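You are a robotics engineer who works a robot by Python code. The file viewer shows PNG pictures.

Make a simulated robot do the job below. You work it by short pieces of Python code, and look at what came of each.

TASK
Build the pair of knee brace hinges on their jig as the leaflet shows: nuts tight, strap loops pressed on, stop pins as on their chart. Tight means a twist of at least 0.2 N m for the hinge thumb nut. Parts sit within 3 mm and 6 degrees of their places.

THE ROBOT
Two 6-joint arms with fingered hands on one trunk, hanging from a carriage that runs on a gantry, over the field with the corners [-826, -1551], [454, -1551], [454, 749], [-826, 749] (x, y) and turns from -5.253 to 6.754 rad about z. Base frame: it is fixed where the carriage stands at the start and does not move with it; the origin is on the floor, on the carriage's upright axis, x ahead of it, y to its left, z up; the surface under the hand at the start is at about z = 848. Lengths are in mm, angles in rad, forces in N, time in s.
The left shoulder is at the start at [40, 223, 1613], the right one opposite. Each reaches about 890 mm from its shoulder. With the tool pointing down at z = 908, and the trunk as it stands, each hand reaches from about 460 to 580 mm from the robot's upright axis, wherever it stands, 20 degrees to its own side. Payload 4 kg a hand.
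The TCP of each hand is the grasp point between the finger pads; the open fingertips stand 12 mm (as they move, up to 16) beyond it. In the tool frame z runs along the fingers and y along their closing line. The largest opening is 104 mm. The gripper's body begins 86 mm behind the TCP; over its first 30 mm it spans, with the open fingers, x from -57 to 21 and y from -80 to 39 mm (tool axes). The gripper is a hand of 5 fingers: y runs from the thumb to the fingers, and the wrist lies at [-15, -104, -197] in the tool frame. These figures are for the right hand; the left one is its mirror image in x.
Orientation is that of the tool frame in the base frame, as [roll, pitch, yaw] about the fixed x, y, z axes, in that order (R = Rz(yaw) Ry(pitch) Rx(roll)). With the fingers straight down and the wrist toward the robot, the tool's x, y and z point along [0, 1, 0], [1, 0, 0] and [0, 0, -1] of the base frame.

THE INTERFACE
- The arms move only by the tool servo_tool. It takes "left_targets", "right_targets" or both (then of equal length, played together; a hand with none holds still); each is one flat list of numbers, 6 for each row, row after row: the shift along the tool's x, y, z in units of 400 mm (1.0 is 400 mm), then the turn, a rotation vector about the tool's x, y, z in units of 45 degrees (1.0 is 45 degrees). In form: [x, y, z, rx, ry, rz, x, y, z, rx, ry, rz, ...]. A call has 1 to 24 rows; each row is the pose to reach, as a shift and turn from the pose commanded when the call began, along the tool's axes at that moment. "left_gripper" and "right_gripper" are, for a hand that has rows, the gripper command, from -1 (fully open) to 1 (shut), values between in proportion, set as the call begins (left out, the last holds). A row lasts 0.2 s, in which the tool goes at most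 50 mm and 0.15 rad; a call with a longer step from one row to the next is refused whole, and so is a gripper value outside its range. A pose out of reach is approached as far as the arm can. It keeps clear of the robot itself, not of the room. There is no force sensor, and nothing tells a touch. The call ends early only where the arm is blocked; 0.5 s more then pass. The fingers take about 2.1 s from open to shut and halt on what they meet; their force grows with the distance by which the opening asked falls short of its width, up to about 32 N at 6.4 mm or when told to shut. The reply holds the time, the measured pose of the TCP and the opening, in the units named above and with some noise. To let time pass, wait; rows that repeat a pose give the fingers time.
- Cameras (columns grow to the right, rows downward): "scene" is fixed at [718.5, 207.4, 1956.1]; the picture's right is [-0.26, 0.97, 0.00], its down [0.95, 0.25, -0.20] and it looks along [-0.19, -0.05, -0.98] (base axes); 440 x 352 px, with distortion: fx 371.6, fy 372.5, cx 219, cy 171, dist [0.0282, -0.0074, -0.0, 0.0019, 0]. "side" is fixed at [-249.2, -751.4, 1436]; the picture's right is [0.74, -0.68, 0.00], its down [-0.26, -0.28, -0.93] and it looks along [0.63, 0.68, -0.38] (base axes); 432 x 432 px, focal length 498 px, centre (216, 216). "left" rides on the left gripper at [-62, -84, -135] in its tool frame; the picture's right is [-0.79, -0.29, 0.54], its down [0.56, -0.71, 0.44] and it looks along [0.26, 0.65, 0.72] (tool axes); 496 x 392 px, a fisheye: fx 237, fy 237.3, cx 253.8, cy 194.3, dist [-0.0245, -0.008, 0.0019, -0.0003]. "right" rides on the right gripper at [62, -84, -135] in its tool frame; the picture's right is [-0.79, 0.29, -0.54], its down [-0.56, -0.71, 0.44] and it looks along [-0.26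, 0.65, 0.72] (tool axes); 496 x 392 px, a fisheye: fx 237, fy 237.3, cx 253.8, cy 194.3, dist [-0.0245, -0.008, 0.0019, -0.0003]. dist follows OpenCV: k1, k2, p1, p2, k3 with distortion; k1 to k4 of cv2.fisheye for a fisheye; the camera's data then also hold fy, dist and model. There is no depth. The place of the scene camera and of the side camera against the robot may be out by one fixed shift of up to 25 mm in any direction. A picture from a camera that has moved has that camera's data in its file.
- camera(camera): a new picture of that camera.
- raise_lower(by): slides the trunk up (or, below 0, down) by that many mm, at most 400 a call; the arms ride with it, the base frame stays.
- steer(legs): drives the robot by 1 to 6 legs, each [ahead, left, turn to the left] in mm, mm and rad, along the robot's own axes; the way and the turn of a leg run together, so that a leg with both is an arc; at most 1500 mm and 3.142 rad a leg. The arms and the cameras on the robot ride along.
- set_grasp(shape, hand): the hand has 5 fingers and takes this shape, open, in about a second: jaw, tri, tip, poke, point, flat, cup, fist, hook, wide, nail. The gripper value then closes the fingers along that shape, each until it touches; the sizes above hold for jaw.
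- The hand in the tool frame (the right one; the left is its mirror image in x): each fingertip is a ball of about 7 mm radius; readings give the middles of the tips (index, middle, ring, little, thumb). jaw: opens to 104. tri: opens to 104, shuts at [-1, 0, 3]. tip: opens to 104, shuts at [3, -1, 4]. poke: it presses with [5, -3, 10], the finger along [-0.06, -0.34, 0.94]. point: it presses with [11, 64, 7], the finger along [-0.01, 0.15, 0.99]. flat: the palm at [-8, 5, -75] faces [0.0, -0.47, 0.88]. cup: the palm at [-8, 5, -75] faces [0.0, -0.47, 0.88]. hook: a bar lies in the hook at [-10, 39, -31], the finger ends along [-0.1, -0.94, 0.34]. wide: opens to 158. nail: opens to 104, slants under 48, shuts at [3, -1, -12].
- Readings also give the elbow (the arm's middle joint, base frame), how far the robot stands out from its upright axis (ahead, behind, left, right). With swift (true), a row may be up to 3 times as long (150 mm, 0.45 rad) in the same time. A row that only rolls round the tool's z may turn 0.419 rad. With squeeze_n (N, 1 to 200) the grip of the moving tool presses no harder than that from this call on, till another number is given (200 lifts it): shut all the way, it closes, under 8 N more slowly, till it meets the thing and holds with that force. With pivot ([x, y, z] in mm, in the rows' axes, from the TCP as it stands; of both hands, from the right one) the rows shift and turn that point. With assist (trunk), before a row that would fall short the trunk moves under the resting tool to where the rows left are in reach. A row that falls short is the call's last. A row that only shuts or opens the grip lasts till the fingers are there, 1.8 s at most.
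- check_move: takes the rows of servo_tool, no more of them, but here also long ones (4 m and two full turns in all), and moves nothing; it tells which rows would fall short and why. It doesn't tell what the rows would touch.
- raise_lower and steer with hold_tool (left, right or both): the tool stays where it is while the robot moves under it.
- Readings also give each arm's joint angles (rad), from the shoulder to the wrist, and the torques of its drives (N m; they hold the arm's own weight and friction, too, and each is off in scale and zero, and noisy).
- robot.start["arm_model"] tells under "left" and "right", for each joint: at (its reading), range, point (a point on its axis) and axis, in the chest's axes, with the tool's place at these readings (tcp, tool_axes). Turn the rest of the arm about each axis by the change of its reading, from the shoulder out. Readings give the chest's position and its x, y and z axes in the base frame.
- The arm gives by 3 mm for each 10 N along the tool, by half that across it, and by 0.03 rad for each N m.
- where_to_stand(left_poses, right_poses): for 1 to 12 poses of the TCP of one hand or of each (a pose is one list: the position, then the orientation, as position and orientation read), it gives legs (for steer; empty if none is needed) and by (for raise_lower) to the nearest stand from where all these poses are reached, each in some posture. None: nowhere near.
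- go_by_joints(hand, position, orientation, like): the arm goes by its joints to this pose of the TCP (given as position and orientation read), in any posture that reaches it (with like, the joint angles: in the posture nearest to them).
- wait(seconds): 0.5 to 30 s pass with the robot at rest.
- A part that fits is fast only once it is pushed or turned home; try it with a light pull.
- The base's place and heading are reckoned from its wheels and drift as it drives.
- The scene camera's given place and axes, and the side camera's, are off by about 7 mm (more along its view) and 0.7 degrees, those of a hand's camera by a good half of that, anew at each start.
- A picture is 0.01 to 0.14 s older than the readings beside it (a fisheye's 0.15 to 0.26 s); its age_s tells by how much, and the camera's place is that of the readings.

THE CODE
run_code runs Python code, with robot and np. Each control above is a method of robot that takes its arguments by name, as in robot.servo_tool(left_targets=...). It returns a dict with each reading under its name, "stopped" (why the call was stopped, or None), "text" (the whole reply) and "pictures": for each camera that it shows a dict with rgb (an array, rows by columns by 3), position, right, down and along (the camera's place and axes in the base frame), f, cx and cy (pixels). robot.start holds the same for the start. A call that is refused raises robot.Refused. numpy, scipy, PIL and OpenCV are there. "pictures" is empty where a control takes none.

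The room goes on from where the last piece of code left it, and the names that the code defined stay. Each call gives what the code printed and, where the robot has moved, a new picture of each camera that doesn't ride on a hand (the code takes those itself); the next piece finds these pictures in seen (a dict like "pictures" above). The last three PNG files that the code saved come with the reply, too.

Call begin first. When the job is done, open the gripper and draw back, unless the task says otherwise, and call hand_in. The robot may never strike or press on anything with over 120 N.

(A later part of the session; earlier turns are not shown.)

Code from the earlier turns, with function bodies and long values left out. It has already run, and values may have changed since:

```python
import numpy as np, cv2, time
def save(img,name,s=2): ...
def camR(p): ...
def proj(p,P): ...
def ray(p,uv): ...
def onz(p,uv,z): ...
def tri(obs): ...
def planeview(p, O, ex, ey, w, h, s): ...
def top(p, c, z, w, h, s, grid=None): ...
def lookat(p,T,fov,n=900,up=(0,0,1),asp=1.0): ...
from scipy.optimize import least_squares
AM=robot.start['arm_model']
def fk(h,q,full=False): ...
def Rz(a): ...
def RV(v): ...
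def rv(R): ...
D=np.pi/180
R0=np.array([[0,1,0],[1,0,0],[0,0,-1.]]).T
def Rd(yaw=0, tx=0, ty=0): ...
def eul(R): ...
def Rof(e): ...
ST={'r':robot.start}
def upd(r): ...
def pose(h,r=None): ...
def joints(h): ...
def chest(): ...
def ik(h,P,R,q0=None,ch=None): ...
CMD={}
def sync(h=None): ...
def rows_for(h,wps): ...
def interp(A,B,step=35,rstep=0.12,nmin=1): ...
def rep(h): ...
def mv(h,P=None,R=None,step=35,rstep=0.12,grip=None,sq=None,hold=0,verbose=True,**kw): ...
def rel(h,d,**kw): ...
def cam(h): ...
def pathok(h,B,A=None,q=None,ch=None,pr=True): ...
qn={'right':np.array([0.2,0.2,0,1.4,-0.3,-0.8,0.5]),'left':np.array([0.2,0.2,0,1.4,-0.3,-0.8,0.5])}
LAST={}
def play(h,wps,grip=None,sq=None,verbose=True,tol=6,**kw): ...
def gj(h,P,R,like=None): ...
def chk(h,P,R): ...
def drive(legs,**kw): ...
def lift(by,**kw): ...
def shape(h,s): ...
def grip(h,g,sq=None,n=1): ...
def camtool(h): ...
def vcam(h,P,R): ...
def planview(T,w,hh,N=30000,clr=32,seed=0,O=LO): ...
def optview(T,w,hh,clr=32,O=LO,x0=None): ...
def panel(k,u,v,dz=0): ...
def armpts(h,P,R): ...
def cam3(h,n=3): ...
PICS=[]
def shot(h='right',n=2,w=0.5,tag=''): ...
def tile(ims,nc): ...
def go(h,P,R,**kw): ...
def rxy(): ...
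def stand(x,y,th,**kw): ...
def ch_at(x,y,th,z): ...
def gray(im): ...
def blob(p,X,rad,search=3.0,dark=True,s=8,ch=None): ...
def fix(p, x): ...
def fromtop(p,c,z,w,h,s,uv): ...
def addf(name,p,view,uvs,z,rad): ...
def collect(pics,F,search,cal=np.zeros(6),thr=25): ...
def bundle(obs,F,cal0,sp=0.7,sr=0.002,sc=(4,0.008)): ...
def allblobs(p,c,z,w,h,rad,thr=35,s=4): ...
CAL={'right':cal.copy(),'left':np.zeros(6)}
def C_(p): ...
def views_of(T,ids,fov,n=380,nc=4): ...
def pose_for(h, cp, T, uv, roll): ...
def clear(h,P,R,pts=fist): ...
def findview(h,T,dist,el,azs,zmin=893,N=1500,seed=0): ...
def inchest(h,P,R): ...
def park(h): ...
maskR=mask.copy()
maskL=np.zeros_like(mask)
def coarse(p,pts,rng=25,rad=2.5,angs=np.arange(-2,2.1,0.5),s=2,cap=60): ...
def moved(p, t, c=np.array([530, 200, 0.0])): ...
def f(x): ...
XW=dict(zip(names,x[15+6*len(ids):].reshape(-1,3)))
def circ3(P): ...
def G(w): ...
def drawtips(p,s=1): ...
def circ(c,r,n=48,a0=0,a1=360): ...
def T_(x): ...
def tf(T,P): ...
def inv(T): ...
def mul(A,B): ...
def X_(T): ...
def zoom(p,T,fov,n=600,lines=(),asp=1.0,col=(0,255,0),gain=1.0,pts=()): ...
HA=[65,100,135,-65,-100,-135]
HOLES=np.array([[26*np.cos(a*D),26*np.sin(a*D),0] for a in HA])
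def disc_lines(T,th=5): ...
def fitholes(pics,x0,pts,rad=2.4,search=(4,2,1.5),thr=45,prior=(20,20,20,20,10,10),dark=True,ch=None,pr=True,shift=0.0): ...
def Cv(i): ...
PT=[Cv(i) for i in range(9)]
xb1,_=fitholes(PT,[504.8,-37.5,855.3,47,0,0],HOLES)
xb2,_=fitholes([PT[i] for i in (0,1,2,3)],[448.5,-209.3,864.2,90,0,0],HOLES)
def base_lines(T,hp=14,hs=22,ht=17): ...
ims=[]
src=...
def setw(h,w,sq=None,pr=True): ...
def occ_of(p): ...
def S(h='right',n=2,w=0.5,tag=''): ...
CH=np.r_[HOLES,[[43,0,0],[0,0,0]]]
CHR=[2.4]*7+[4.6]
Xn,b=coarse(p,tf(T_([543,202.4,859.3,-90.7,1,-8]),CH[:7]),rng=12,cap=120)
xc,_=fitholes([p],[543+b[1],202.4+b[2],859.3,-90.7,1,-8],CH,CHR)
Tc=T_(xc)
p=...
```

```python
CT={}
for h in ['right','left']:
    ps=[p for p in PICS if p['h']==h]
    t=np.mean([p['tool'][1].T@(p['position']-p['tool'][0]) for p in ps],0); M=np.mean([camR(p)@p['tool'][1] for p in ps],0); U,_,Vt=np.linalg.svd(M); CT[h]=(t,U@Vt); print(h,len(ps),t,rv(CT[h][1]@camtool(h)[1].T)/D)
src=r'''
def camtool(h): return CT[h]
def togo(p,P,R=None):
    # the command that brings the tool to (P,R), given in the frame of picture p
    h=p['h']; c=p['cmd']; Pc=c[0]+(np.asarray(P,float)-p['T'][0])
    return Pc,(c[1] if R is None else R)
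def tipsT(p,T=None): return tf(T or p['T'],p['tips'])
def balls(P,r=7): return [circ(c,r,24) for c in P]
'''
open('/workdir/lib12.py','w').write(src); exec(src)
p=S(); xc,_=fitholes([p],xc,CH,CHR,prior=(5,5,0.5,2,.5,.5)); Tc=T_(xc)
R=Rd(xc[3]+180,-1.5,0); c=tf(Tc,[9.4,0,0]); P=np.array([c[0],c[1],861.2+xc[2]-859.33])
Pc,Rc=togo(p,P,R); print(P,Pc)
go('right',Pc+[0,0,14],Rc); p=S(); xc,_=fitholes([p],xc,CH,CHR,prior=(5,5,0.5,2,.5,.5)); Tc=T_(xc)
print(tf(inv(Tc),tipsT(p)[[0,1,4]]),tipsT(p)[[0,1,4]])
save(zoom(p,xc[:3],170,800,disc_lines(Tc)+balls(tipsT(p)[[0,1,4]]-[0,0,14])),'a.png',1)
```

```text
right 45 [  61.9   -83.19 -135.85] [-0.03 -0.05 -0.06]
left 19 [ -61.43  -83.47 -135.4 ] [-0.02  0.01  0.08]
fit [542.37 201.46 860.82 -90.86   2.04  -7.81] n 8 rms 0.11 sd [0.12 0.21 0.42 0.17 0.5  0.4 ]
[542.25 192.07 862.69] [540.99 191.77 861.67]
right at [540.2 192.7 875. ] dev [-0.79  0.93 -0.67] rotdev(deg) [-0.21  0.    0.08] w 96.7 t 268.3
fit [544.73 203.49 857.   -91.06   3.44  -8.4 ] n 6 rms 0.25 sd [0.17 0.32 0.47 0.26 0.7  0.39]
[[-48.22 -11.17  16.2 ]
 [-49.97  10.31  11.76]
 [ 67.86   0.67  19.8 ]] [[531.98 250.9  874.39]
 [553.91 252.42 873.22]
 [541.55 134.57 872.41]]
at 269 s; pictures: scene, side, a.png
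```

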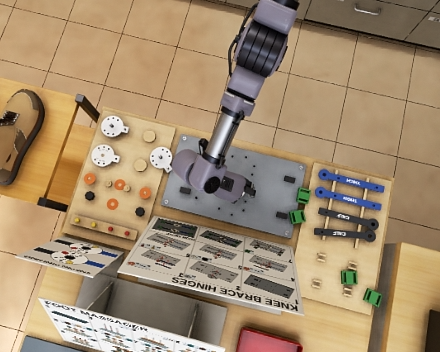

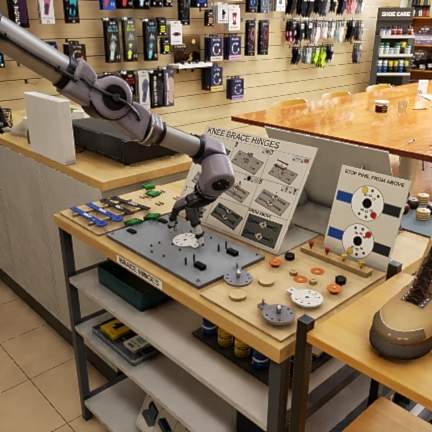

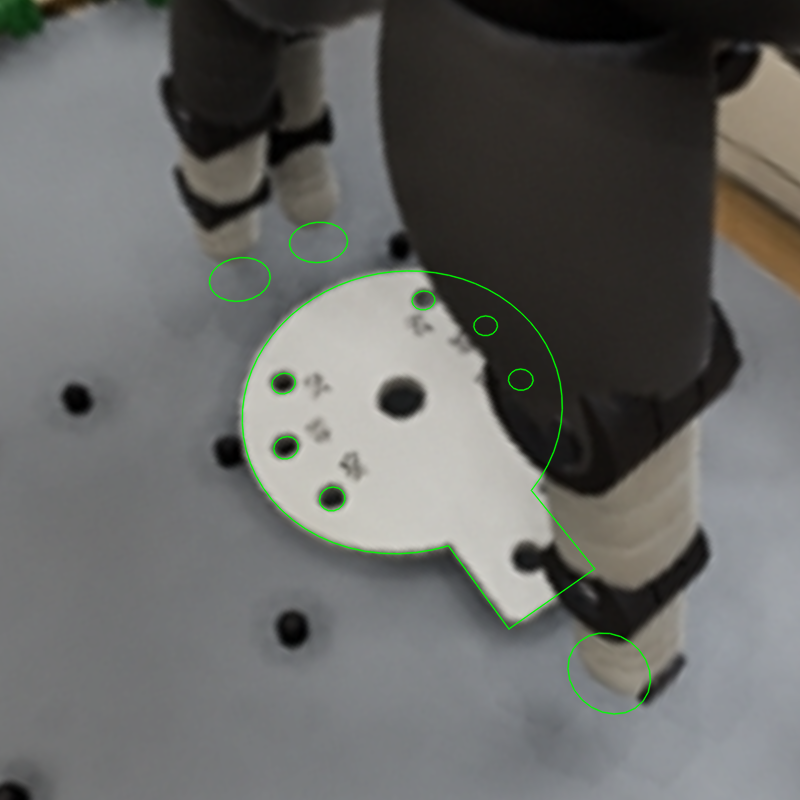

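```python
s10=open('/workdir/lib10.py').read().replace("if b and b[1]>thr: ob.append((p,k,b[0]))","if b and b[1]>thr and ringok(p,b[2],rads[k],dark,ch): ob.append((p,k,b[0]))")
s10+=r'''
def samp(im,uv):
    uv=np.asarray(uv,np.float32); sh=uv.shape[:-1]; u=uv.reshape(-1,1,2)
    return cv2.remap(im.astype(np.float32),u[...,0].copy(),u[...,1].copy(),cv2.INTER_LINEAR).reshape(sh+im.shape[2:])
def ringok(p,X,rad,dark=True,ch=None):
    g=gray(p['rgb']) if ch is None else p['rgb'].astype(np.float32)@np.array(ch,np.float32)
    if not dark: g=-g
    v=np.r_[samp(g,proj(p,circ(X,rad+2.0,24))),samp(g,proj(p,circ(X,rad+3.0,24)))]; c=float(samp(g,proj(p,X)[None])[0]); m=np.median(v)
    return (v.min()-c)>0.55*(m-c)
'''
open('/workdir/lib10.py','w').write(s10); exec(s10)
xc,_=fitholes([p],[542.4,201.5,860,-90.9,1.5,-7.9],CH,CHR,prior=(5,5,0.5,2,.5,.5))
mv('right',CMD['right'][0]-[0,0,14.5],step=5)
setw('right',92); p=S(); xc,_=fitholes([p],xc,CH,CHR,prior=(5,5,0.5,2,.5,.5)); Tc=T_(xc)
print(tf(inv(Tc),tipsT(p)[[0,1,4]]),tipsT(p)[[0,1,4]])
a=zoom(p,xc[:3],150,700,disc_lines(Tc))
setw('right',0,sq=10); p=S(); xc2,_=fitholes([p],xc,CH,CHR,prior=(5,5,2,3,5,5)); Tc=T_(xc2)
print(tf(inv(Tc),tipsT(p)[[0,1,4]]))
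save(tile([a,zoom(p,xc[:3],150,700,disc_lines(Tc))],2),'a.png',1)
```

```text
fit [544.09 201.92 859.5  -90.98   1.52  -7.58] n 4 rms 0.12 sd [0.17 0.36 0.62 0.24 0.41 0.51]
TEXT: ['right hand out of reach, approached as far as the arm can: row 1 (row 1: the arm is stretched; short by 6.0 mm and 0.0 rad)']
right at [540.4 192.6 875.2] dev [-0.59  0.83 14.03] rotdev(deg) [-0.21  0.   -0.03] w 96.7 t 271.3
Traceback (most recent call last):
  File "code38", line 15, in <module>
    mv('right',CMD['right'][0]-[0,0,14.5],step=5)
    ~~^^^^^^^^^^^^^^^^^^^^^^^^^^^^^^^^^^^^^^^^^^^
RuntimeError: stopped: None dev 14.1 rd 0.00
at 271 s; pictures: scene, side
```

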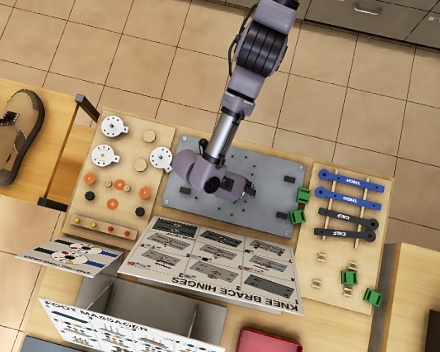

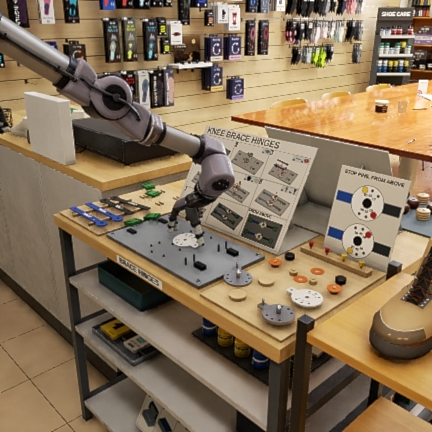

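```python
for h in AM: AM[h]['range'][3][0]=0.42
mv('right',[540,193,990],Rd(89,-1.5,0))
lift(-50); stand(50,450,0)
print(joints('right'),ik('right',[541,192,858],Rd(89)),ik('right',[541,192,900],Rd(0)),ik('right',[473,202,858],Rd(0)),ik('right',[585,202,858],Rd(0)))
go('right',[541,192,925],Rd(89,-1.5,0)); p=S()
Xn,b=coarse(p,tf(T_([543,202.4,859.3,-90.7,1,-8]),CH[:7]),rng=12,cap=120); print(b)
xc,_=fitholes([p],[543+b[1],202.4+b[2],859.5,-90.9,1.3,-7.9],CH,CHR,prior=(5,5,0.5,2,.5,.5)); Tc=T_(xc)
R=Rd(xc[3]+180,-1.5,0); c=tf(Tc,[9.4,0,0]); P=np.array([c[0],c[1],861.0+xc[2]-859.33])
Pc,Rc=togo(p,P,R); print(P,Pc)
go('right',Pc+[0,0,25],Rc); p=S(); xc,_=fitholes([p],xc,CH,CHR,prior=(5,5,0.5,2,.5,.5)); Tc=T_(xc)
c=tf(Tc,[9.4,0,0]); P=np.array([c[0],c[1],861.0+xc[2]-859.33]); Pc2,Rc=togo(p,P,R); print(Pc2)
save(zoom(p,xc[:3],170,800,disc_lines(Tc)+balls(tipsT(p)[[0,1,4]]-[0,0,25])),'a.png',1)
```

```text
right at [539.1 193.1 992.4] dev [-0.9  0.1  2.4] rotdev(deg) [-0.03 -0.06  0.34] w 96.7 t 274.8
lift None [11.7, 467.8, 1422.8]
drive None [51.2, 450.8, 0.001] [48.8, 449.3, 1423.4]
[ 0.52  0.23  0.    1.22  0.89 -1.76 -1.51] (array([ 0.41,  0.18,  0.  ,  1.15,  0.81, -1.6 , -1.62]), 2.8130669651086014e-13, 0.3266443805837321) (array([ 0.02, -0.04,  0.  ,  1.7 , -0.04, -1.08, -0.01]), 1.7037857928755827e-10, 0.10673093126516663) (array([-0.17, -0.08,  0.  ,  1.76, -0.06, -0.94, -0.02]), 1.8229350415792924e-12, 0.07298561362075444) (array([ 0.16, -0.06,  0.  ,  1.4 , -0.06, -0.91,  0.01]), 2.451746555120518e-13, 0.0921310832332774)
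right at [541.6 192.8 926.2] dev [0.6 0.8 1.2] rotdev(deg) [ 0.08 -0.    0.22] w 96.7 t 278.5
(np.float32(722.9961), np.float64(-0.5), np.float64(0.5), np.float64(-0.5))
fit [542.64 202.67 859.57 -91.02   1.87  -8.5 ] n 8 rms 0.17 sd [0.11 0.16 0.37 0.16 0.51 0.47]
[542.49 193.28 861.24] [541.28 191.61 860.08]
right at [541.4 192.2 884.6] dev [ 0.12  0.59 -0.48] rotdev(deg) [0.08 0.06 0.25] w 96.7 t 280.8
fit [540.99 202.8  859.45 -91.16   2.28  -8.68] n 6 rms 0.14 sd [0.12 0.18 0.32 0.14 0.38 0.35]
[541.49 191.14 861.49]
at 282 s; pictures: scene, side, a.png
```

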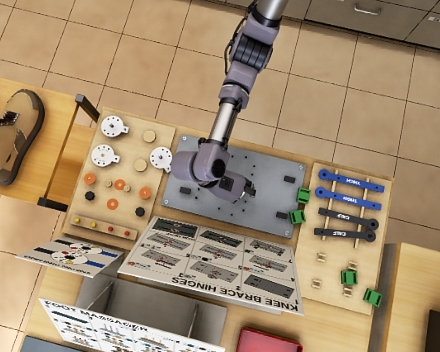

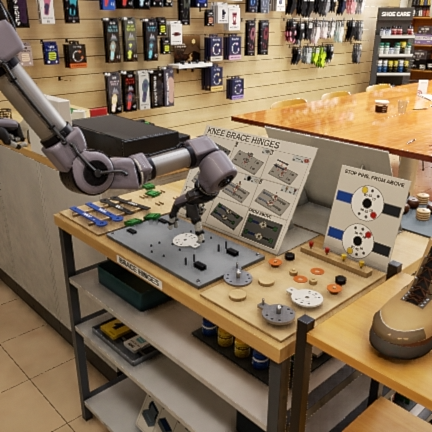

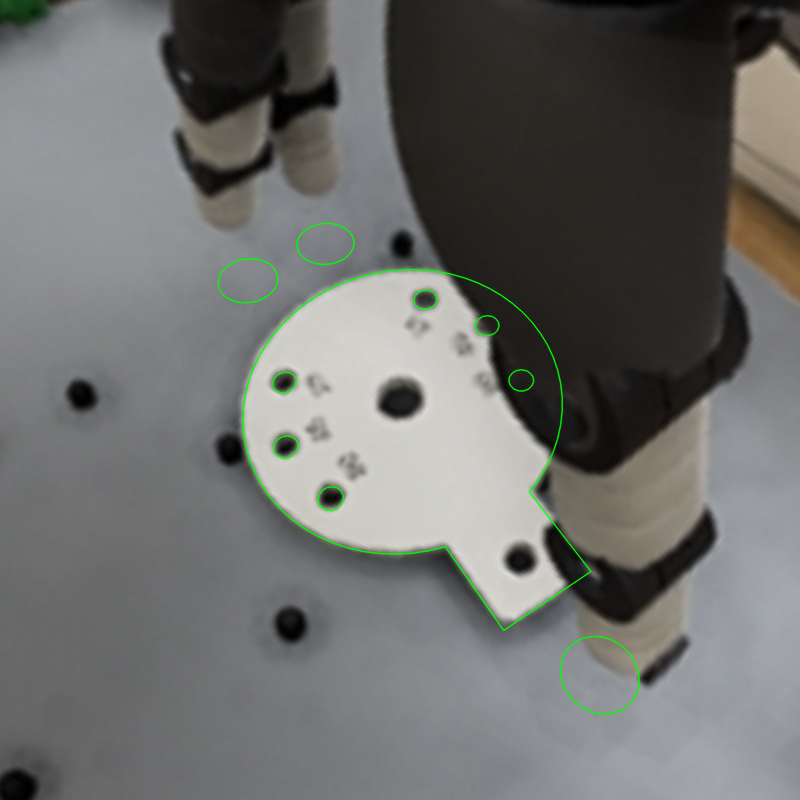

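```python
Pg=(Pc+Pc2)/2
go('right',Pg+[0,0,8],Rc,step=9); go('right',Pg,Rc,step=3)
setw('right',94); p=S(); xc,_=fitholes([p],xc,CH,CHR,prior=(5,5,0.5,2,.5,.5)); Tc=T_(xc)
print(tf(inv(Tc),tipsT(p)[[0,1,4]]),tipsT(p)[[0,1,4]])
a=zoom(p,xc[:3],150,700,disc_lines(Tc))
setw('right',0,sq=10); p=S(); xc2,_=fitholes([p],xc,CH,CHR,prior=(5,5,2,3,5,5)); Tc=T_(xc2); rep('right')
print(tf(inv(Tc),tipsT(p)[[0,1,4]]))
save(tile([a,zoom(p,xc[:3],150,700,disc_lines(Tc))],2),'a.png',1)
```

```text
right at [542.1 193.  871. ] dev [0.72 1.63 2.22] rotdev(deg) [ 0.08 -0.    0.25] w 96.7 t 285.0
right at [541.7 192.6 862.4] dev [0.32 1.23 1.62] rotdev(deg) [ 0.08 -0.    0.25] w 96.7 t 285.9
right w 94.1 idx [ 9.4 54.1  4.3] mid [-9.8 53.6  4.1] thumb [  0.4 -55.2   3.1]
fit [543.29 202.17 859.06 -90.85   2.36  -7.27] n 4 rms 0.14 sd [0.16 0.35 0.58 0.26 0.4  0.75]
[[-44.74  -9.77   0.16]
 [-44.2    9.3   -2.04]
 [ 64.54  -0.7    2.31]] [[534.12 247.03 859.9 ]
 [553.31 246.24 860.1 ]
 [541.53 137.61 858.49]]
right w 77.5 idx [ 9.2 45.5  3.3] mid [-10.5  45.8   4.3] thumb [ -0.6 -49.9   1.8]
fit [542.28 201.9  857.62 -91.05   2.87  -5.88] n 4 rms 0.01 sd [0.19 0.41 0.59 0.24 0.59 0.63]
right at [543.4 191.7 863.6] dev [2.02 0.33 2.82] rotdev(deg) [-0.26  0.    0.3 ] w 77.7 t 289.4
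[[-36.53  -9.27   2.15]
 [-35.74   9.99  -0.3 ]
 [ 58.76   1.1    5.73]]
at 289 s; pictures: scene, side, a.png
```

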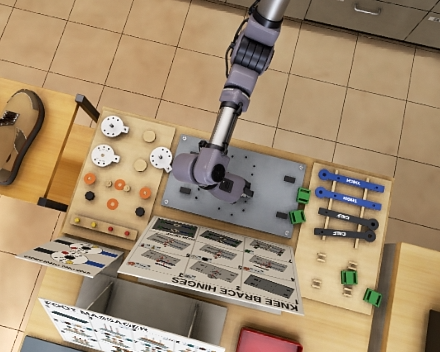

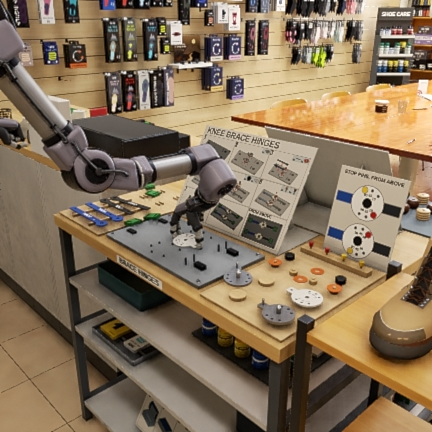

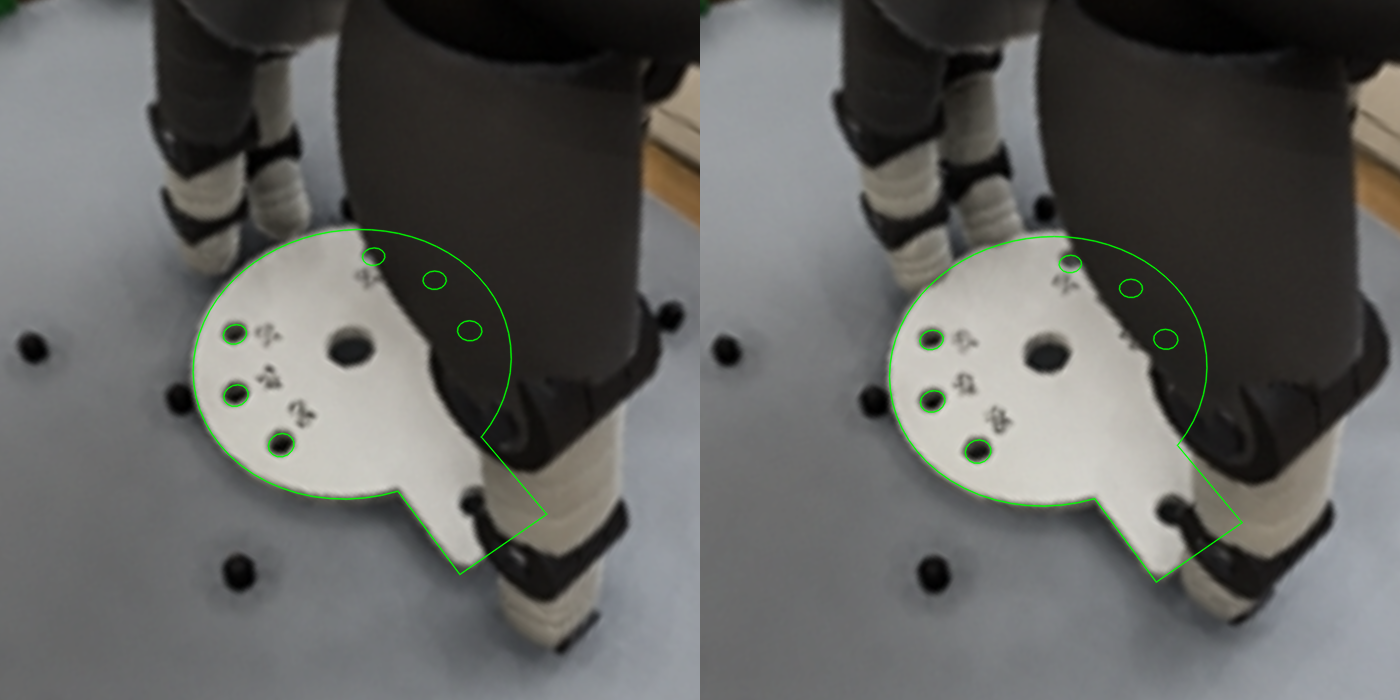

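```python
Th0=mul(inv(p['T']),Tc)
rel('right',[0,0,6],step=2); p=S(); print(p['tips'][[0,1,4]])
xc3,_=fitholes([p],X_(mul(p['T'],Th0)),CH,CHR,search=(6,2),prior=(5,5,3,3,8,8)); Tc=T_(xc3)
print(tf(inv(Tc),tipsT(p)[[0,1,4]]))
save(zoom(p,xc[:3],150,900,disc_lines(Tc)),'a.png',1)
```

```text
right at [542.2 192.7 866.8] dev [0.82 1.33 0.02] rotdev(deg) [-0.03  0.    0.19] w 72.8 t 290.4
[[  8.8  42.    3.8]
 [ -9.7  42.6   4.1]
 [ -1.5 -42.7   3.6]]
fit [542.35 199.32 860.75 -90.48   6.78  -6.87] n 4 rms 0.04 sd [0.2  0.41 0.62 0.27 0.76 0.79]
[[-36.88  -9.05   0.24]
 [-37.22   9.29  -2.29]
 [ 47.52   1.13   7.47]]
at 291 s; pictures: scene, side, a.png
```

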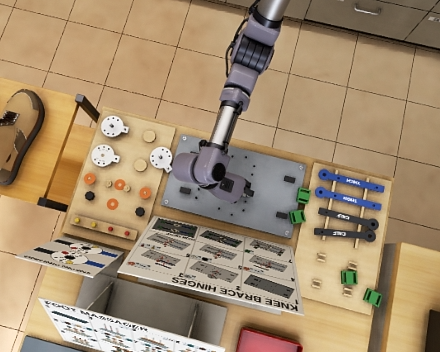

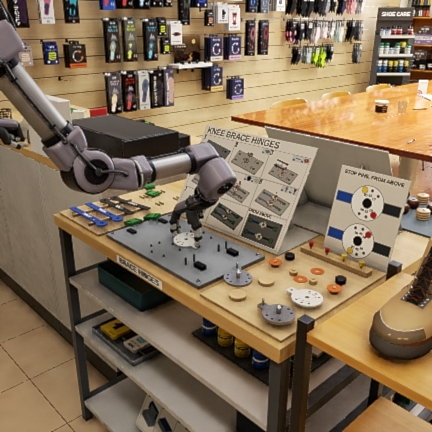

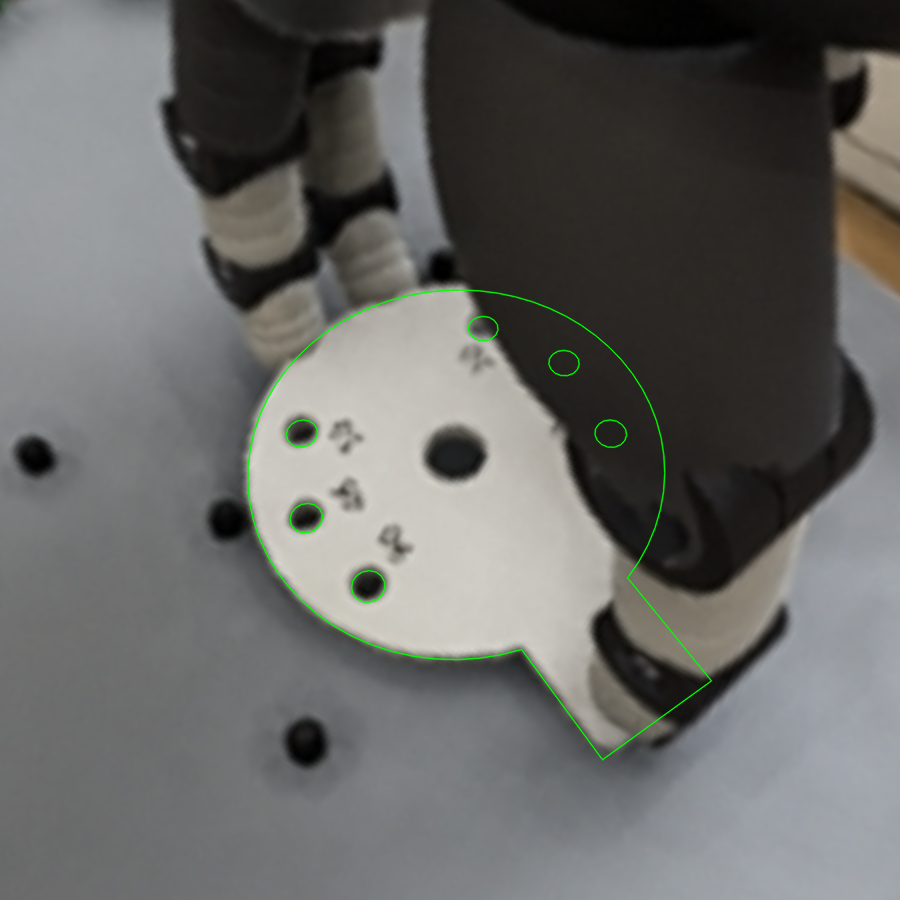

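```python
rel('right',[0,0,-2],step=2)
setw('right',104,sq=10)
rel('right',[0,0,30],step=6); p=S()
xc,_=fitholes([p],[542.5,201.5,859.5,-91,1.5,-8],CH,CHR,search=(6,2,1.5),prior=(5,5,1,3,3,3)); Tc=T_(xc)
save(zoom(p,xc[:3],150,900,disc_lines(Tc)),'a.png',1)
```

```text
right at [542.4 192.8 866.8] dev [1.02 1.43 2.02] rotdev(deg) [-0.04 -0.11  0.19] w 72.0 t 291.3
right w 100.4 idx [11.  57.4  2.2] mid [-9.7 59.2  3.3] thumb [ -0.7 -60.2   1. ]
right at [542.3 193.  896. ] dev [0.92 1.63 1.22] rotdev(deg) [ 0.02 -0.06  0.19] w 100.4 t 294.9
fit [543.61 199.2  859.49 -91.49   2.36  -7.79] n 6 rms 0.08 sd [0.13 0.19 0.39 0.16 0.49 0.44]
at 295 s; pictures: scene, side, a.png
```

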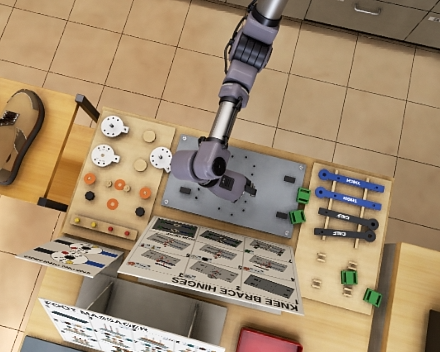

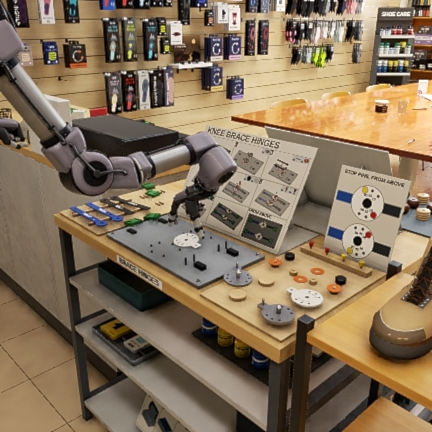

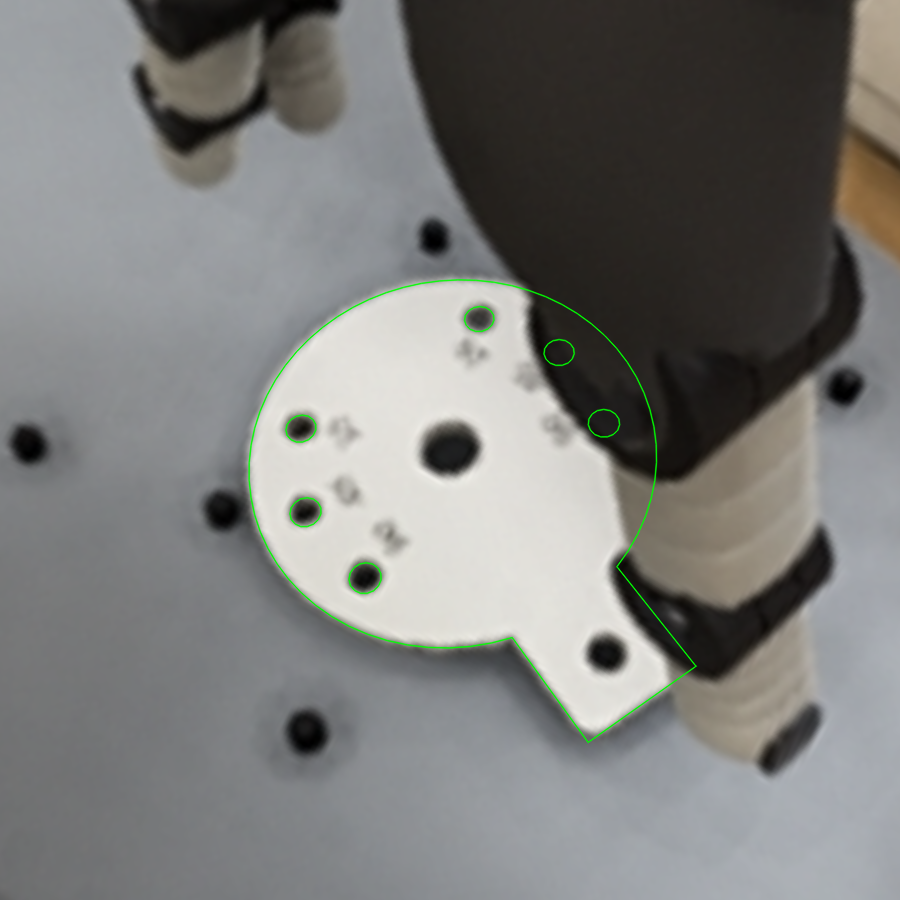

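```python
def jig_feats(): return np.array([XW['Jp%d'%i] for i in range(9)])
R=Rd(xc[3]+211,0,0); R=R@RV([0,0,0])
P=np.array([xc[0],xc[1],885]); Pc,Rc=togo(p,P,R); go('right',[Pc[0],Pc[1],895],Rc); setw('right',86)
p=S(); xc,_=fitholes([p],xc,CH,CHR,prior=(5,5,0.7,3,.5,.5)); Tc=T_(xc)
Pc,Rc=togo(p,np.array([xc[0],xc[1],864]),R); print(Pc)
go('right',[Pc[0],Pc[1],872],Rc,step=8)
log=[]
for z in [866,864,863,862,861,860,859,858]:
    go('right',[Pc[0],Pc[1],z],Rc,verbose=False); p=S(n=1); r=ST['r']
    x,ob=fitholes([p],xc,CH,CHR,prior=(3,3,3,.3,.1,.1),pr=False,search=(3,1.5))
    log.append(p); print(z,'read %.1f cam %.1f rel %.1f'%(p['tool'][0][2],p['T'][0][2],p['T'][0][2]-x[2]+859.4),len(ob),'tipz',p['tips'][[0,1,4],2],'tq',r['right_joint torques'])
go('right',[Pc[0],Pc[1],864],Rc)
save(tile([zoom(q,xc[:3],150,500,disc_lines(Tc)) for q in log[1::2]+[log[-2]]],3),'a.png',1)
```

```text
right at [542.6 198.4 894.1] dev [-0.31  1.19 -0.9 ] rotdev(deg) [0.24 0.   0.03] w 100.4 t 296.9
right w 89.6 idx [10.1 48.1  5.9] mid [-10.   50.    3.7] thumb [  0.3 -51.1   3.1]
fit [543.52 199.24 858.75 -91.36   2.53  -7.76] n 5 rms 0.08 sd [0.05 0.28 0.57 0.11 0.43 0.44]
[542.68 197.6  864.24]
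right at [542.1 199.5 873.3] dev [-0.58  1.9   1.3 ] rotdev(deg) [ 0.23  0.13 -0.09] w 86.2 t 301.1
866 read 867.2 cam 865.2 rel 867.1 5 tipz [4.4 3.7 2.1] tq [16.54, 2.91, -1.04, 6.12, -0.23, -0.5, 0.18]
864 read 864.0 cam 864.1 rel 864.5 5 tipz [4.4 3.7 2.1] tq [16.73, 2.56, -1.65, 6.04, -0.36, -0.58, 0.21]
863 read 864.2 cam 863.2 rel 863.9 5 tipz [4.4 4.2 2.1] tq [16.49, 2.72, -1.54, 5.91, -0.28, -0.6, 0.2]
862 read 864.1 cam 863.2 rel 863.6 5 tipz [4.4 4.1 2.1] tq [16.59, 3.19, -0.96, 5.35, -0.4, -0.25, 0.27]
861 read 863.7 cam 862.7 rel 863.5 5 tipz [4.4 4.1 2.1] tq [15.87, 3.31, -0.84, 5.22, -0.6, 0.06, 0.14]
860 read 863.5 cam 861.5 rel 863.3 5 tipz [4.4 4.1 2.1] tq [15.46, 3.32, -1.31, 4.74, -0.75, 0.36, 0.11]
859 read 863.8 cam 861.3 rel 863.3 5 tipz [4.4 4.1 2.1] tq [14.42, 3.14, -1.36, 4.31, -0.83, 1.01, 0.11]
right at [542.7 199.6 863.7] dev [0.02 2.   5.7 ] rotdev(deg) [0.82 0.14 0.14] w 82.3 t 308.8
Traceback (most recent call last):
  File "code43", line 10, in <module>
    go('right',[Pc[0],Pc[1],z],Rc,verbose=False); p=S(n=1); r=ST['r']
    ~~^^^^^^^^^^^^^^^^^^^^^^^^^^^^^^^^^^^^^^^^^^
RuntimeError: stopped: None dev 6.0 rd 0.01
at 309 s; pictures: scene, side
```

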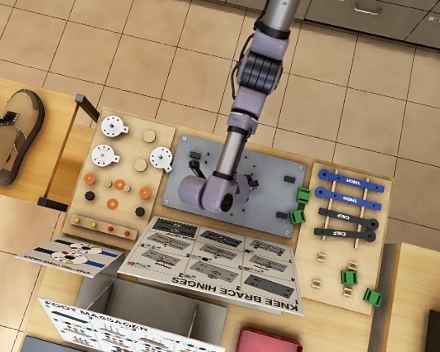

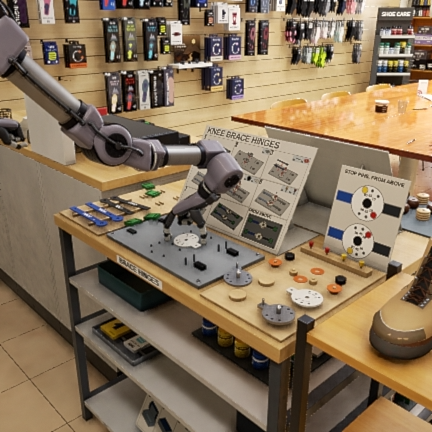

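```python
CMD['right']=(np.array([Pc[0],Pc[1],858.]),Rc)
src=r'''
def play(h,wps,grip=None,sq=None,verbose=True,tol=12,**kw):
    r=None
    for i in range(0,len(wps),24):
        w=wps[i:i+24]; a={h+'_targets':rows_for(h,w)}; a.update(kw)
        if grip is not None: a[h+'_gripper']=float(grip)
        if sq is not None: a['squeeze_n']=sq
        r=upd(robot.servo_tool(**a)); LAST['r']=r; CMD[h]=(np.array(w[-1][0],float),w[-1][1])
        P,R=pose(h); dev=np.linalg.norm(P-CMD[h][0]); rd=np.linalg.norm(rv(R@CMD[h][1].T))
        extra=[ln for ln in r['text'].split('\n') if ln.strip() and not ln.startswith(('time','left_','right_','trunk travel','robot x','stands out','chest','right joints allow','left joints allow'))]
        if extra: print('TEXT:',extra)
        short=any('out of reach' in e or 'short by' in e for e in extra)
        if r['stopped'] or short:
            rep(h); sync(h); raise RuntimeError('stopped: '+str(r['stopped']))
        if dev>tol or rd>0.12:
            rep(h); raise RuntimeError('off its aim: dev %.1f rd %.2f'%(dev,rd))
    if verbose: rep(h)
    return r
'''
open('/workdir/lib13.py','w').write(src); exec(src)
go('right',[Pc[0],Pc[1],865],Rc)
q=log[2]; print(tf(inv(Tc),tipsT(q)[[0,1,4]]))
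save(tile([zoom(q,xc[:3],150,700,disc_lines(Tc)+balls(tipsT(q)[[0,1,4]]),gain=1.3) for q in [log[1],log[-1]]],2),'a.png',1)
save(lookat(seen['side'],[543,200,860],200,800),'b.png',1)
```

```text
right at [542.9 200.  865.2] dev [0.22 2.4  0.2 ] rotdev(deg) [ 0.1   0.12 -0.2 ] w 85.1 t 309.4
[[-38.09 -34.73   3.02]
 [-48.33 -17.17   0.34]
 [ 43.56  26.36   0.74]]
at 309 s; pictures: scene, side, a.png, b.png
```

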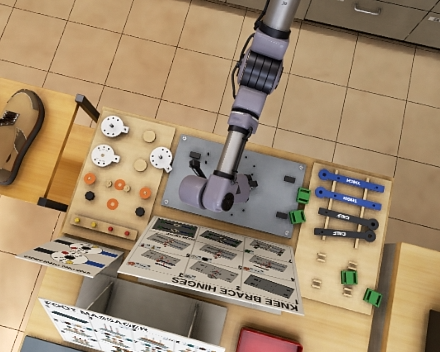

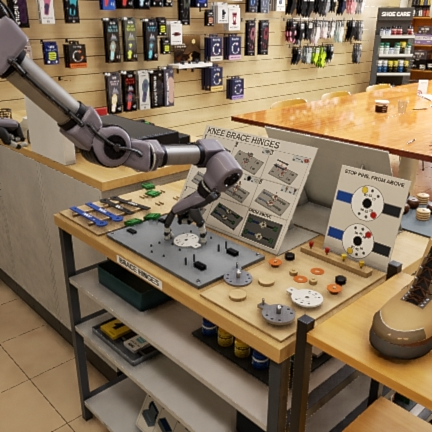

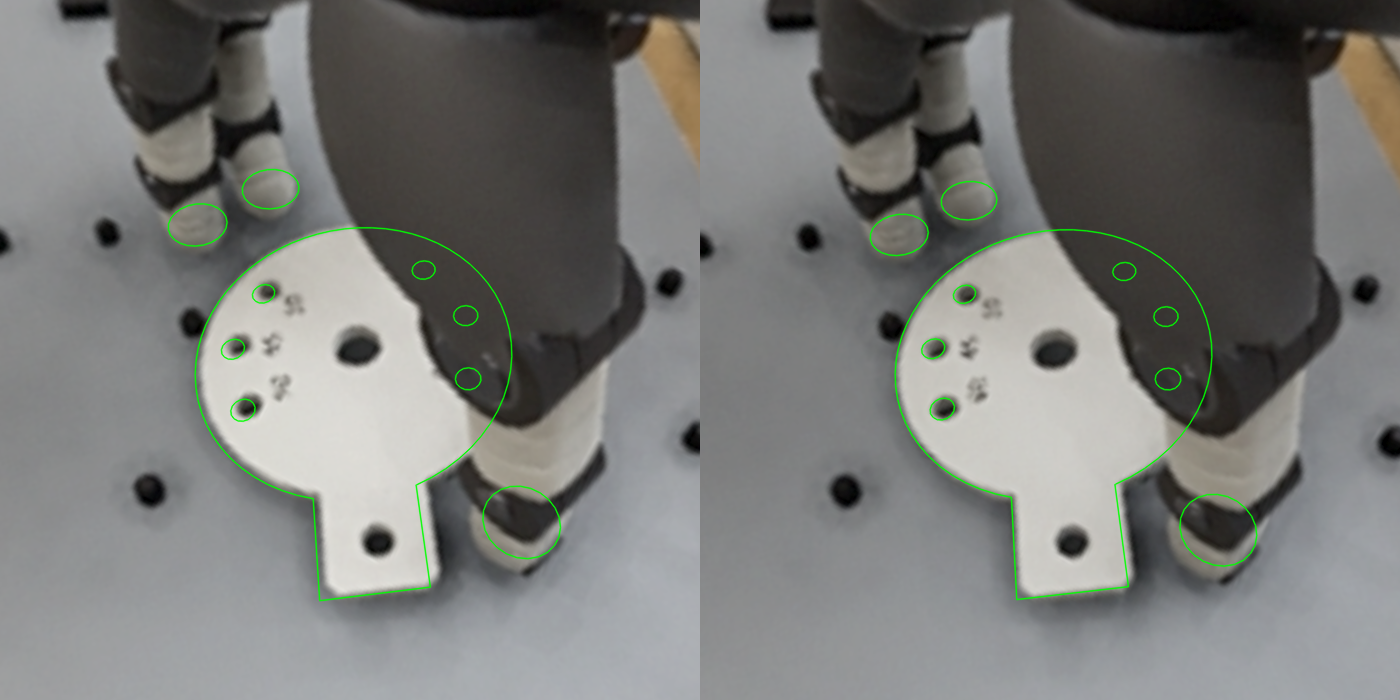

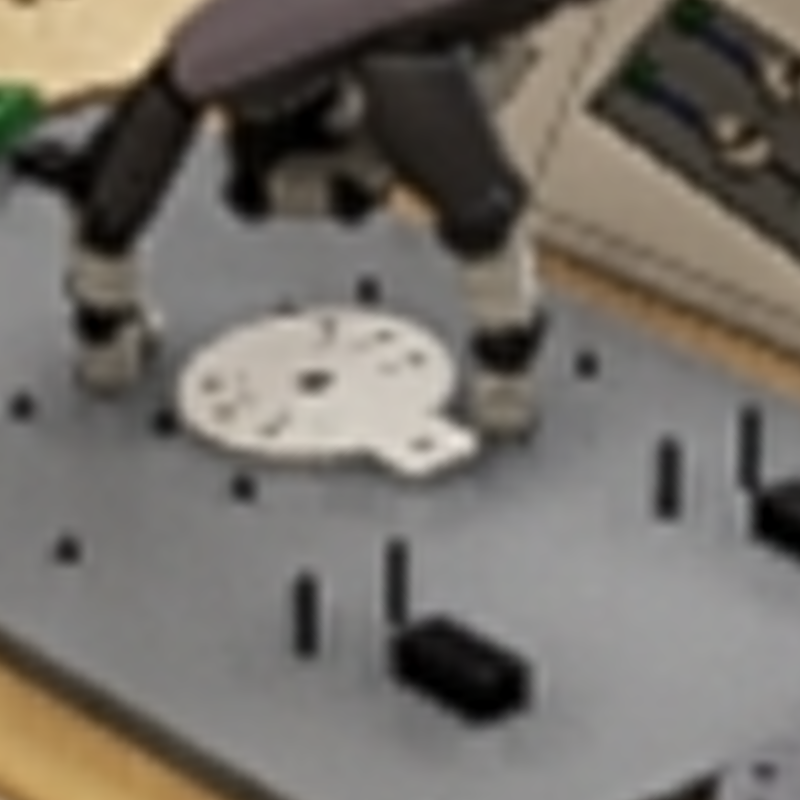

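```python
R=Rd(xc[3]+211,-1.0,0)
go('right',[Pc[0],Pc[1],863.0],R); p=S(); print(ST['r']['right_joint torques'])
setw('right',74,sq=6); p=S(); print(ST['r']['right_joint torques'])
x1,_=fitholes([p],xc,CH,CHR,prior=(3,3,1,3,1,1)); a=zoom(p,xc[:3],130,700,disc_lines(T_(x1)),gain=1.2)
setw('right',50,sq=6); p=S(); print(ST['r']['right_joint torques']); rep('right')
x2,_=fitholes([p],x1,CH,CHR,prior=(3,3,2,3,4,4)); b=zoom(p,xc[:3],130,700,disc_lines(T_(x2)),gain=1.2)
print(tf(inv(T_(x2)),tipsT(p)[[0,1,4]]))
save(tile([a,b],2),'a.png',1)
```

```text
right at [542.3 199.3 863.4] dev [-0.38  1.7   0.4 ] rotdev(deg) [-0.11 -0.13 -0.09] w 84.2 t 310.0
[16.49, 2.99, -1.19, 6.13, -0.31, -0.56, 0.19]
right w 73.6 idx [10.5 44.2  4.5] mid [-9.6 45.5  3.4] thumb [  0.1 -45.2   3.1]
[16.85, 2.47, -1.25, 5.82, -0.3, -0.59, 0.31]
fit [542.84 199.58 858.3  -91.84   2.49  -6.62] n 5 rms 0.09 sd [0.05 0.32 0.49 0.12 0.48 0.51]
right w 61.5 idx [ 9.8 36.7  4.5] mid [-9.5 37.2  3.6] thumb [  0.2 -39.7   3.7]
[16.03, 2.7, -1.03, 5.5, -0.31, -0.37, 0.19]
right at [542.6 198.9 863.9] dev [-0.08  1.3   0.9 ] rotdev(deg) [-0.21 -0.19 -0.21] w 61.5 t 314.8
fit [542.77 199.67 858.58 -91.26   1.37  -6.1 ] n 5 rms 0.10 sd [0.08 0.43 0.6  0.16 0.67 0.54]
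[[-26.35 -26.7    3.68]
 [-37.42  -9.95   2.15]
 [ 34.6   20.21  -0.02]]
at 315 s; pictures: scene, side, a.png
```

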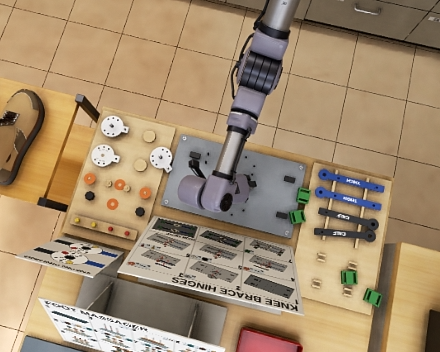

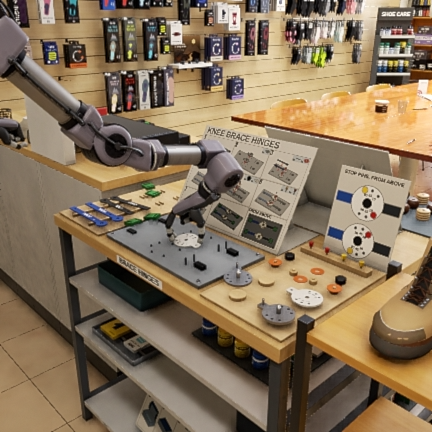

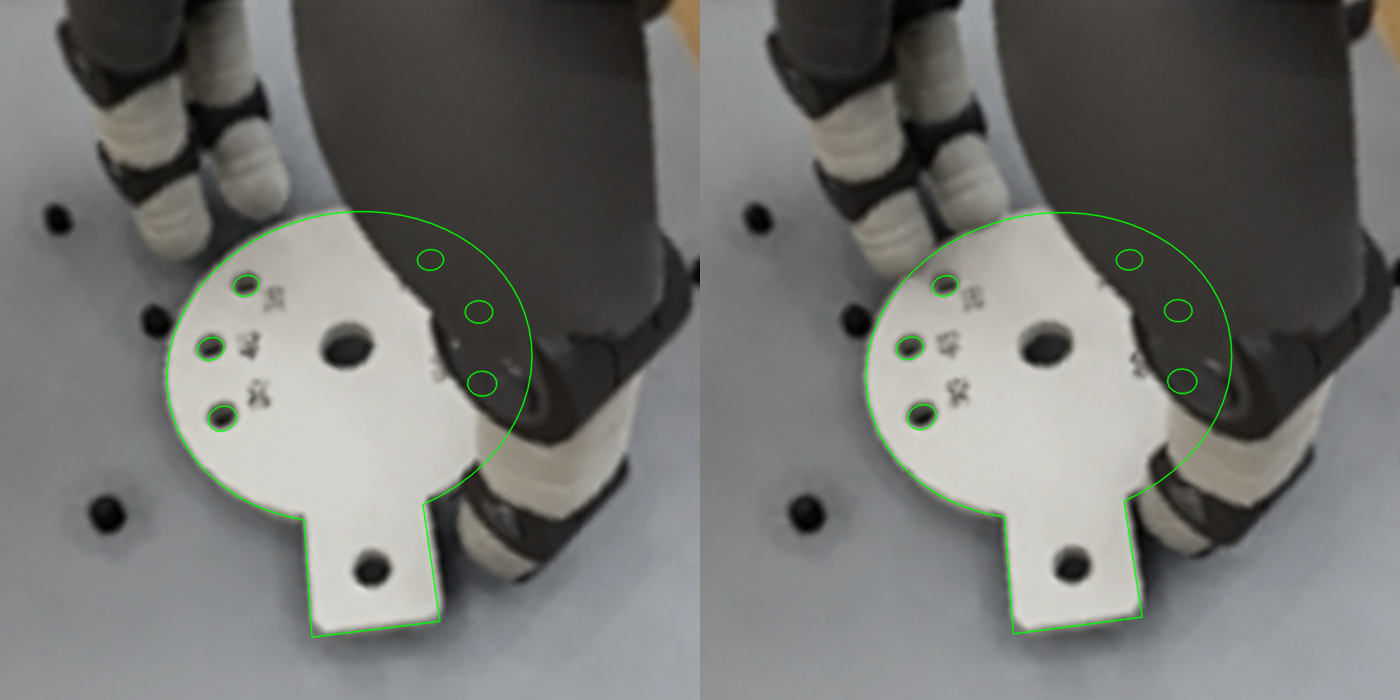

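```python
Th0=mul(inv(p['T']),T_(x2))
rel('right',[0,0,6],step=2); p=S(); print(p['tips'][[0,1,4]])
x3,_=fitholes([p],X_(mul(p['T'],Th0)),CH,CHR,search=(6,2),prior=(5,5,3,3,8,8)); Tc=T_(x3)
print(tf(inv(Tc),tipsT(p)[[0,1,4]]))
save(zoom(p,xc[:3],130,800,disc_lines(Tc)),'a.png',1)
```

```text
right at [544.2 199.2 870.9] dev [1.52 1.6  1.9 ] rotdev(deg) [-0.16 -0.29 -0.21] w 54.5 t 315.6
[[  8.   27.3   3.4]
 [-10.1  37.6   3.8]
 [  0.3 -35.5   3.3]]
fit [542.74 203.56 861.86 -91.16  -4.06  -8.48] n 4 rms 0.11 sd [0.07 0.61 0.85 0.14 0.7  0.57]
[[-15.97 -17.55   8.46]
 [-34.07  -7.25   7.92]
 [ 33.84  20.18  -1.45]]
at 316 s; pictures: scene, side, a.png
```

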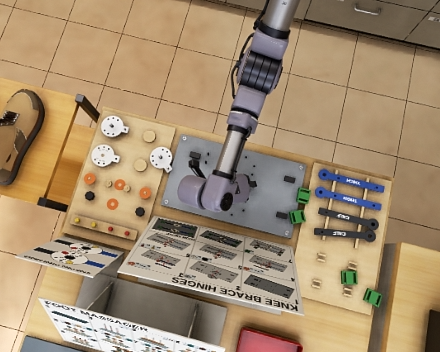

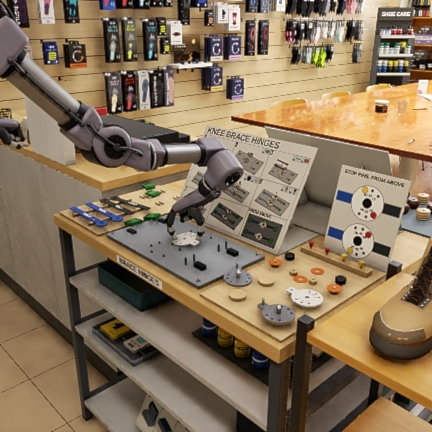

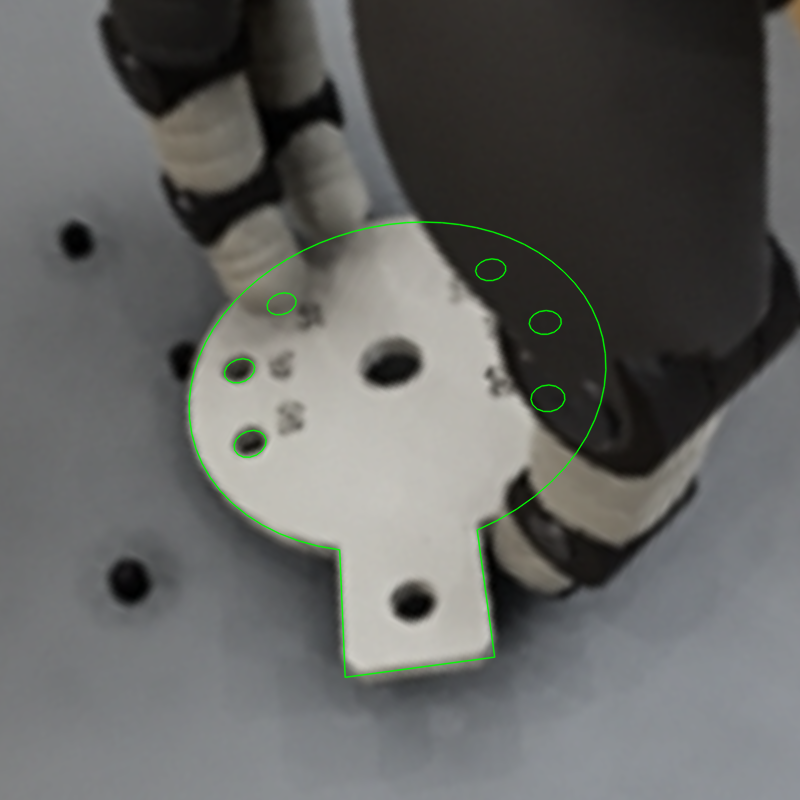

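```python
rel('right',[0,0,-3],step=1.5)
setw('right',90,sq=6)
rel('right',[0,0,35],step=7); p=S()
xc,_=fitholes([p],[543,202,859.5,-91,1.5,-8],CH,CHR,search=(6,2,1.5),prior=(5,5,1,3,3,3)); Tc=T_(xc)
save(zoom(p,xc[:3],150,700,disc_lines(Tc)),'a.png',1)
go('right',[520,190,1000],Rd(60,0,0))
c,C=chest(); print(c)
Rr=RV([60*D,0,0])@R0
for P in [[450,-10,-330],[480,-10,-330],[480,-20,-300],[450,-20,-360]]:
    Pw,Rw=inchest('right',P,Rr); print(P,ik('right',Pw,Rw,qn['right']),pathok('right',(Pw,Rw),pr=False)[0])
```

```text
right at [544.4 199.2 869. ] dev [1.72 1.6  3.  ] rotdev(deg) [ 0.04 -0.17 -0.21] w 52.6 t 317.0
right w 89.7 idx [ 9.5 52.3  4.9] mid [-9.  52.6  3.5] thumb [ -0.2 -52.8   3.1]
right at [541.9 199.5 901.6] dev [-0.78  1.9   0.6 ] rotdev(deg) [-0.11 -0.13 -0.21] w 90.0 t 320.7
fit [542.6  206.22 858.98 -87.15   3.82  -6.09] n 6 rms 0.10 sd [0.06 0.32 0.49 0.15 0.62 0.49]
right at [ 519.6  192.  1001.1] dev [-0.4  2.   1.1] rotdev(deg) [0.11 0.   0.06] w 90.0 t 323.4
[  48.7  449.4 1423.4]
[450, -10, -330] (array([-0.05, -0.15,  0.  ,  2.14,  0.78, -1.32,  0.4 ]), 40.38552599854614, 2.7755575615628914e-17) False
[480, -10, -330] (array([ 0.04, -0.15,  0.  ,  2.05,  0.77, -1.3 ,  0.4 ]), 37.134151026133175, 2.7755575615628914e-17) False
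[480, -20, -300] (array([ 0.07, -0.15,  0.  ,  2.13,  0.74, -1.38,  0.48]), 32.0351380716268, 2.7755575615628914e-17) False
[450, -20, -360] (array([-0.08, -0.15,  0.  ,  2.09,  0.78, -1.25,  0.34]), 28.578871926144142, 2.7755575615628914e-17) False
at 323 s; pictures: scene, side, a.png
```

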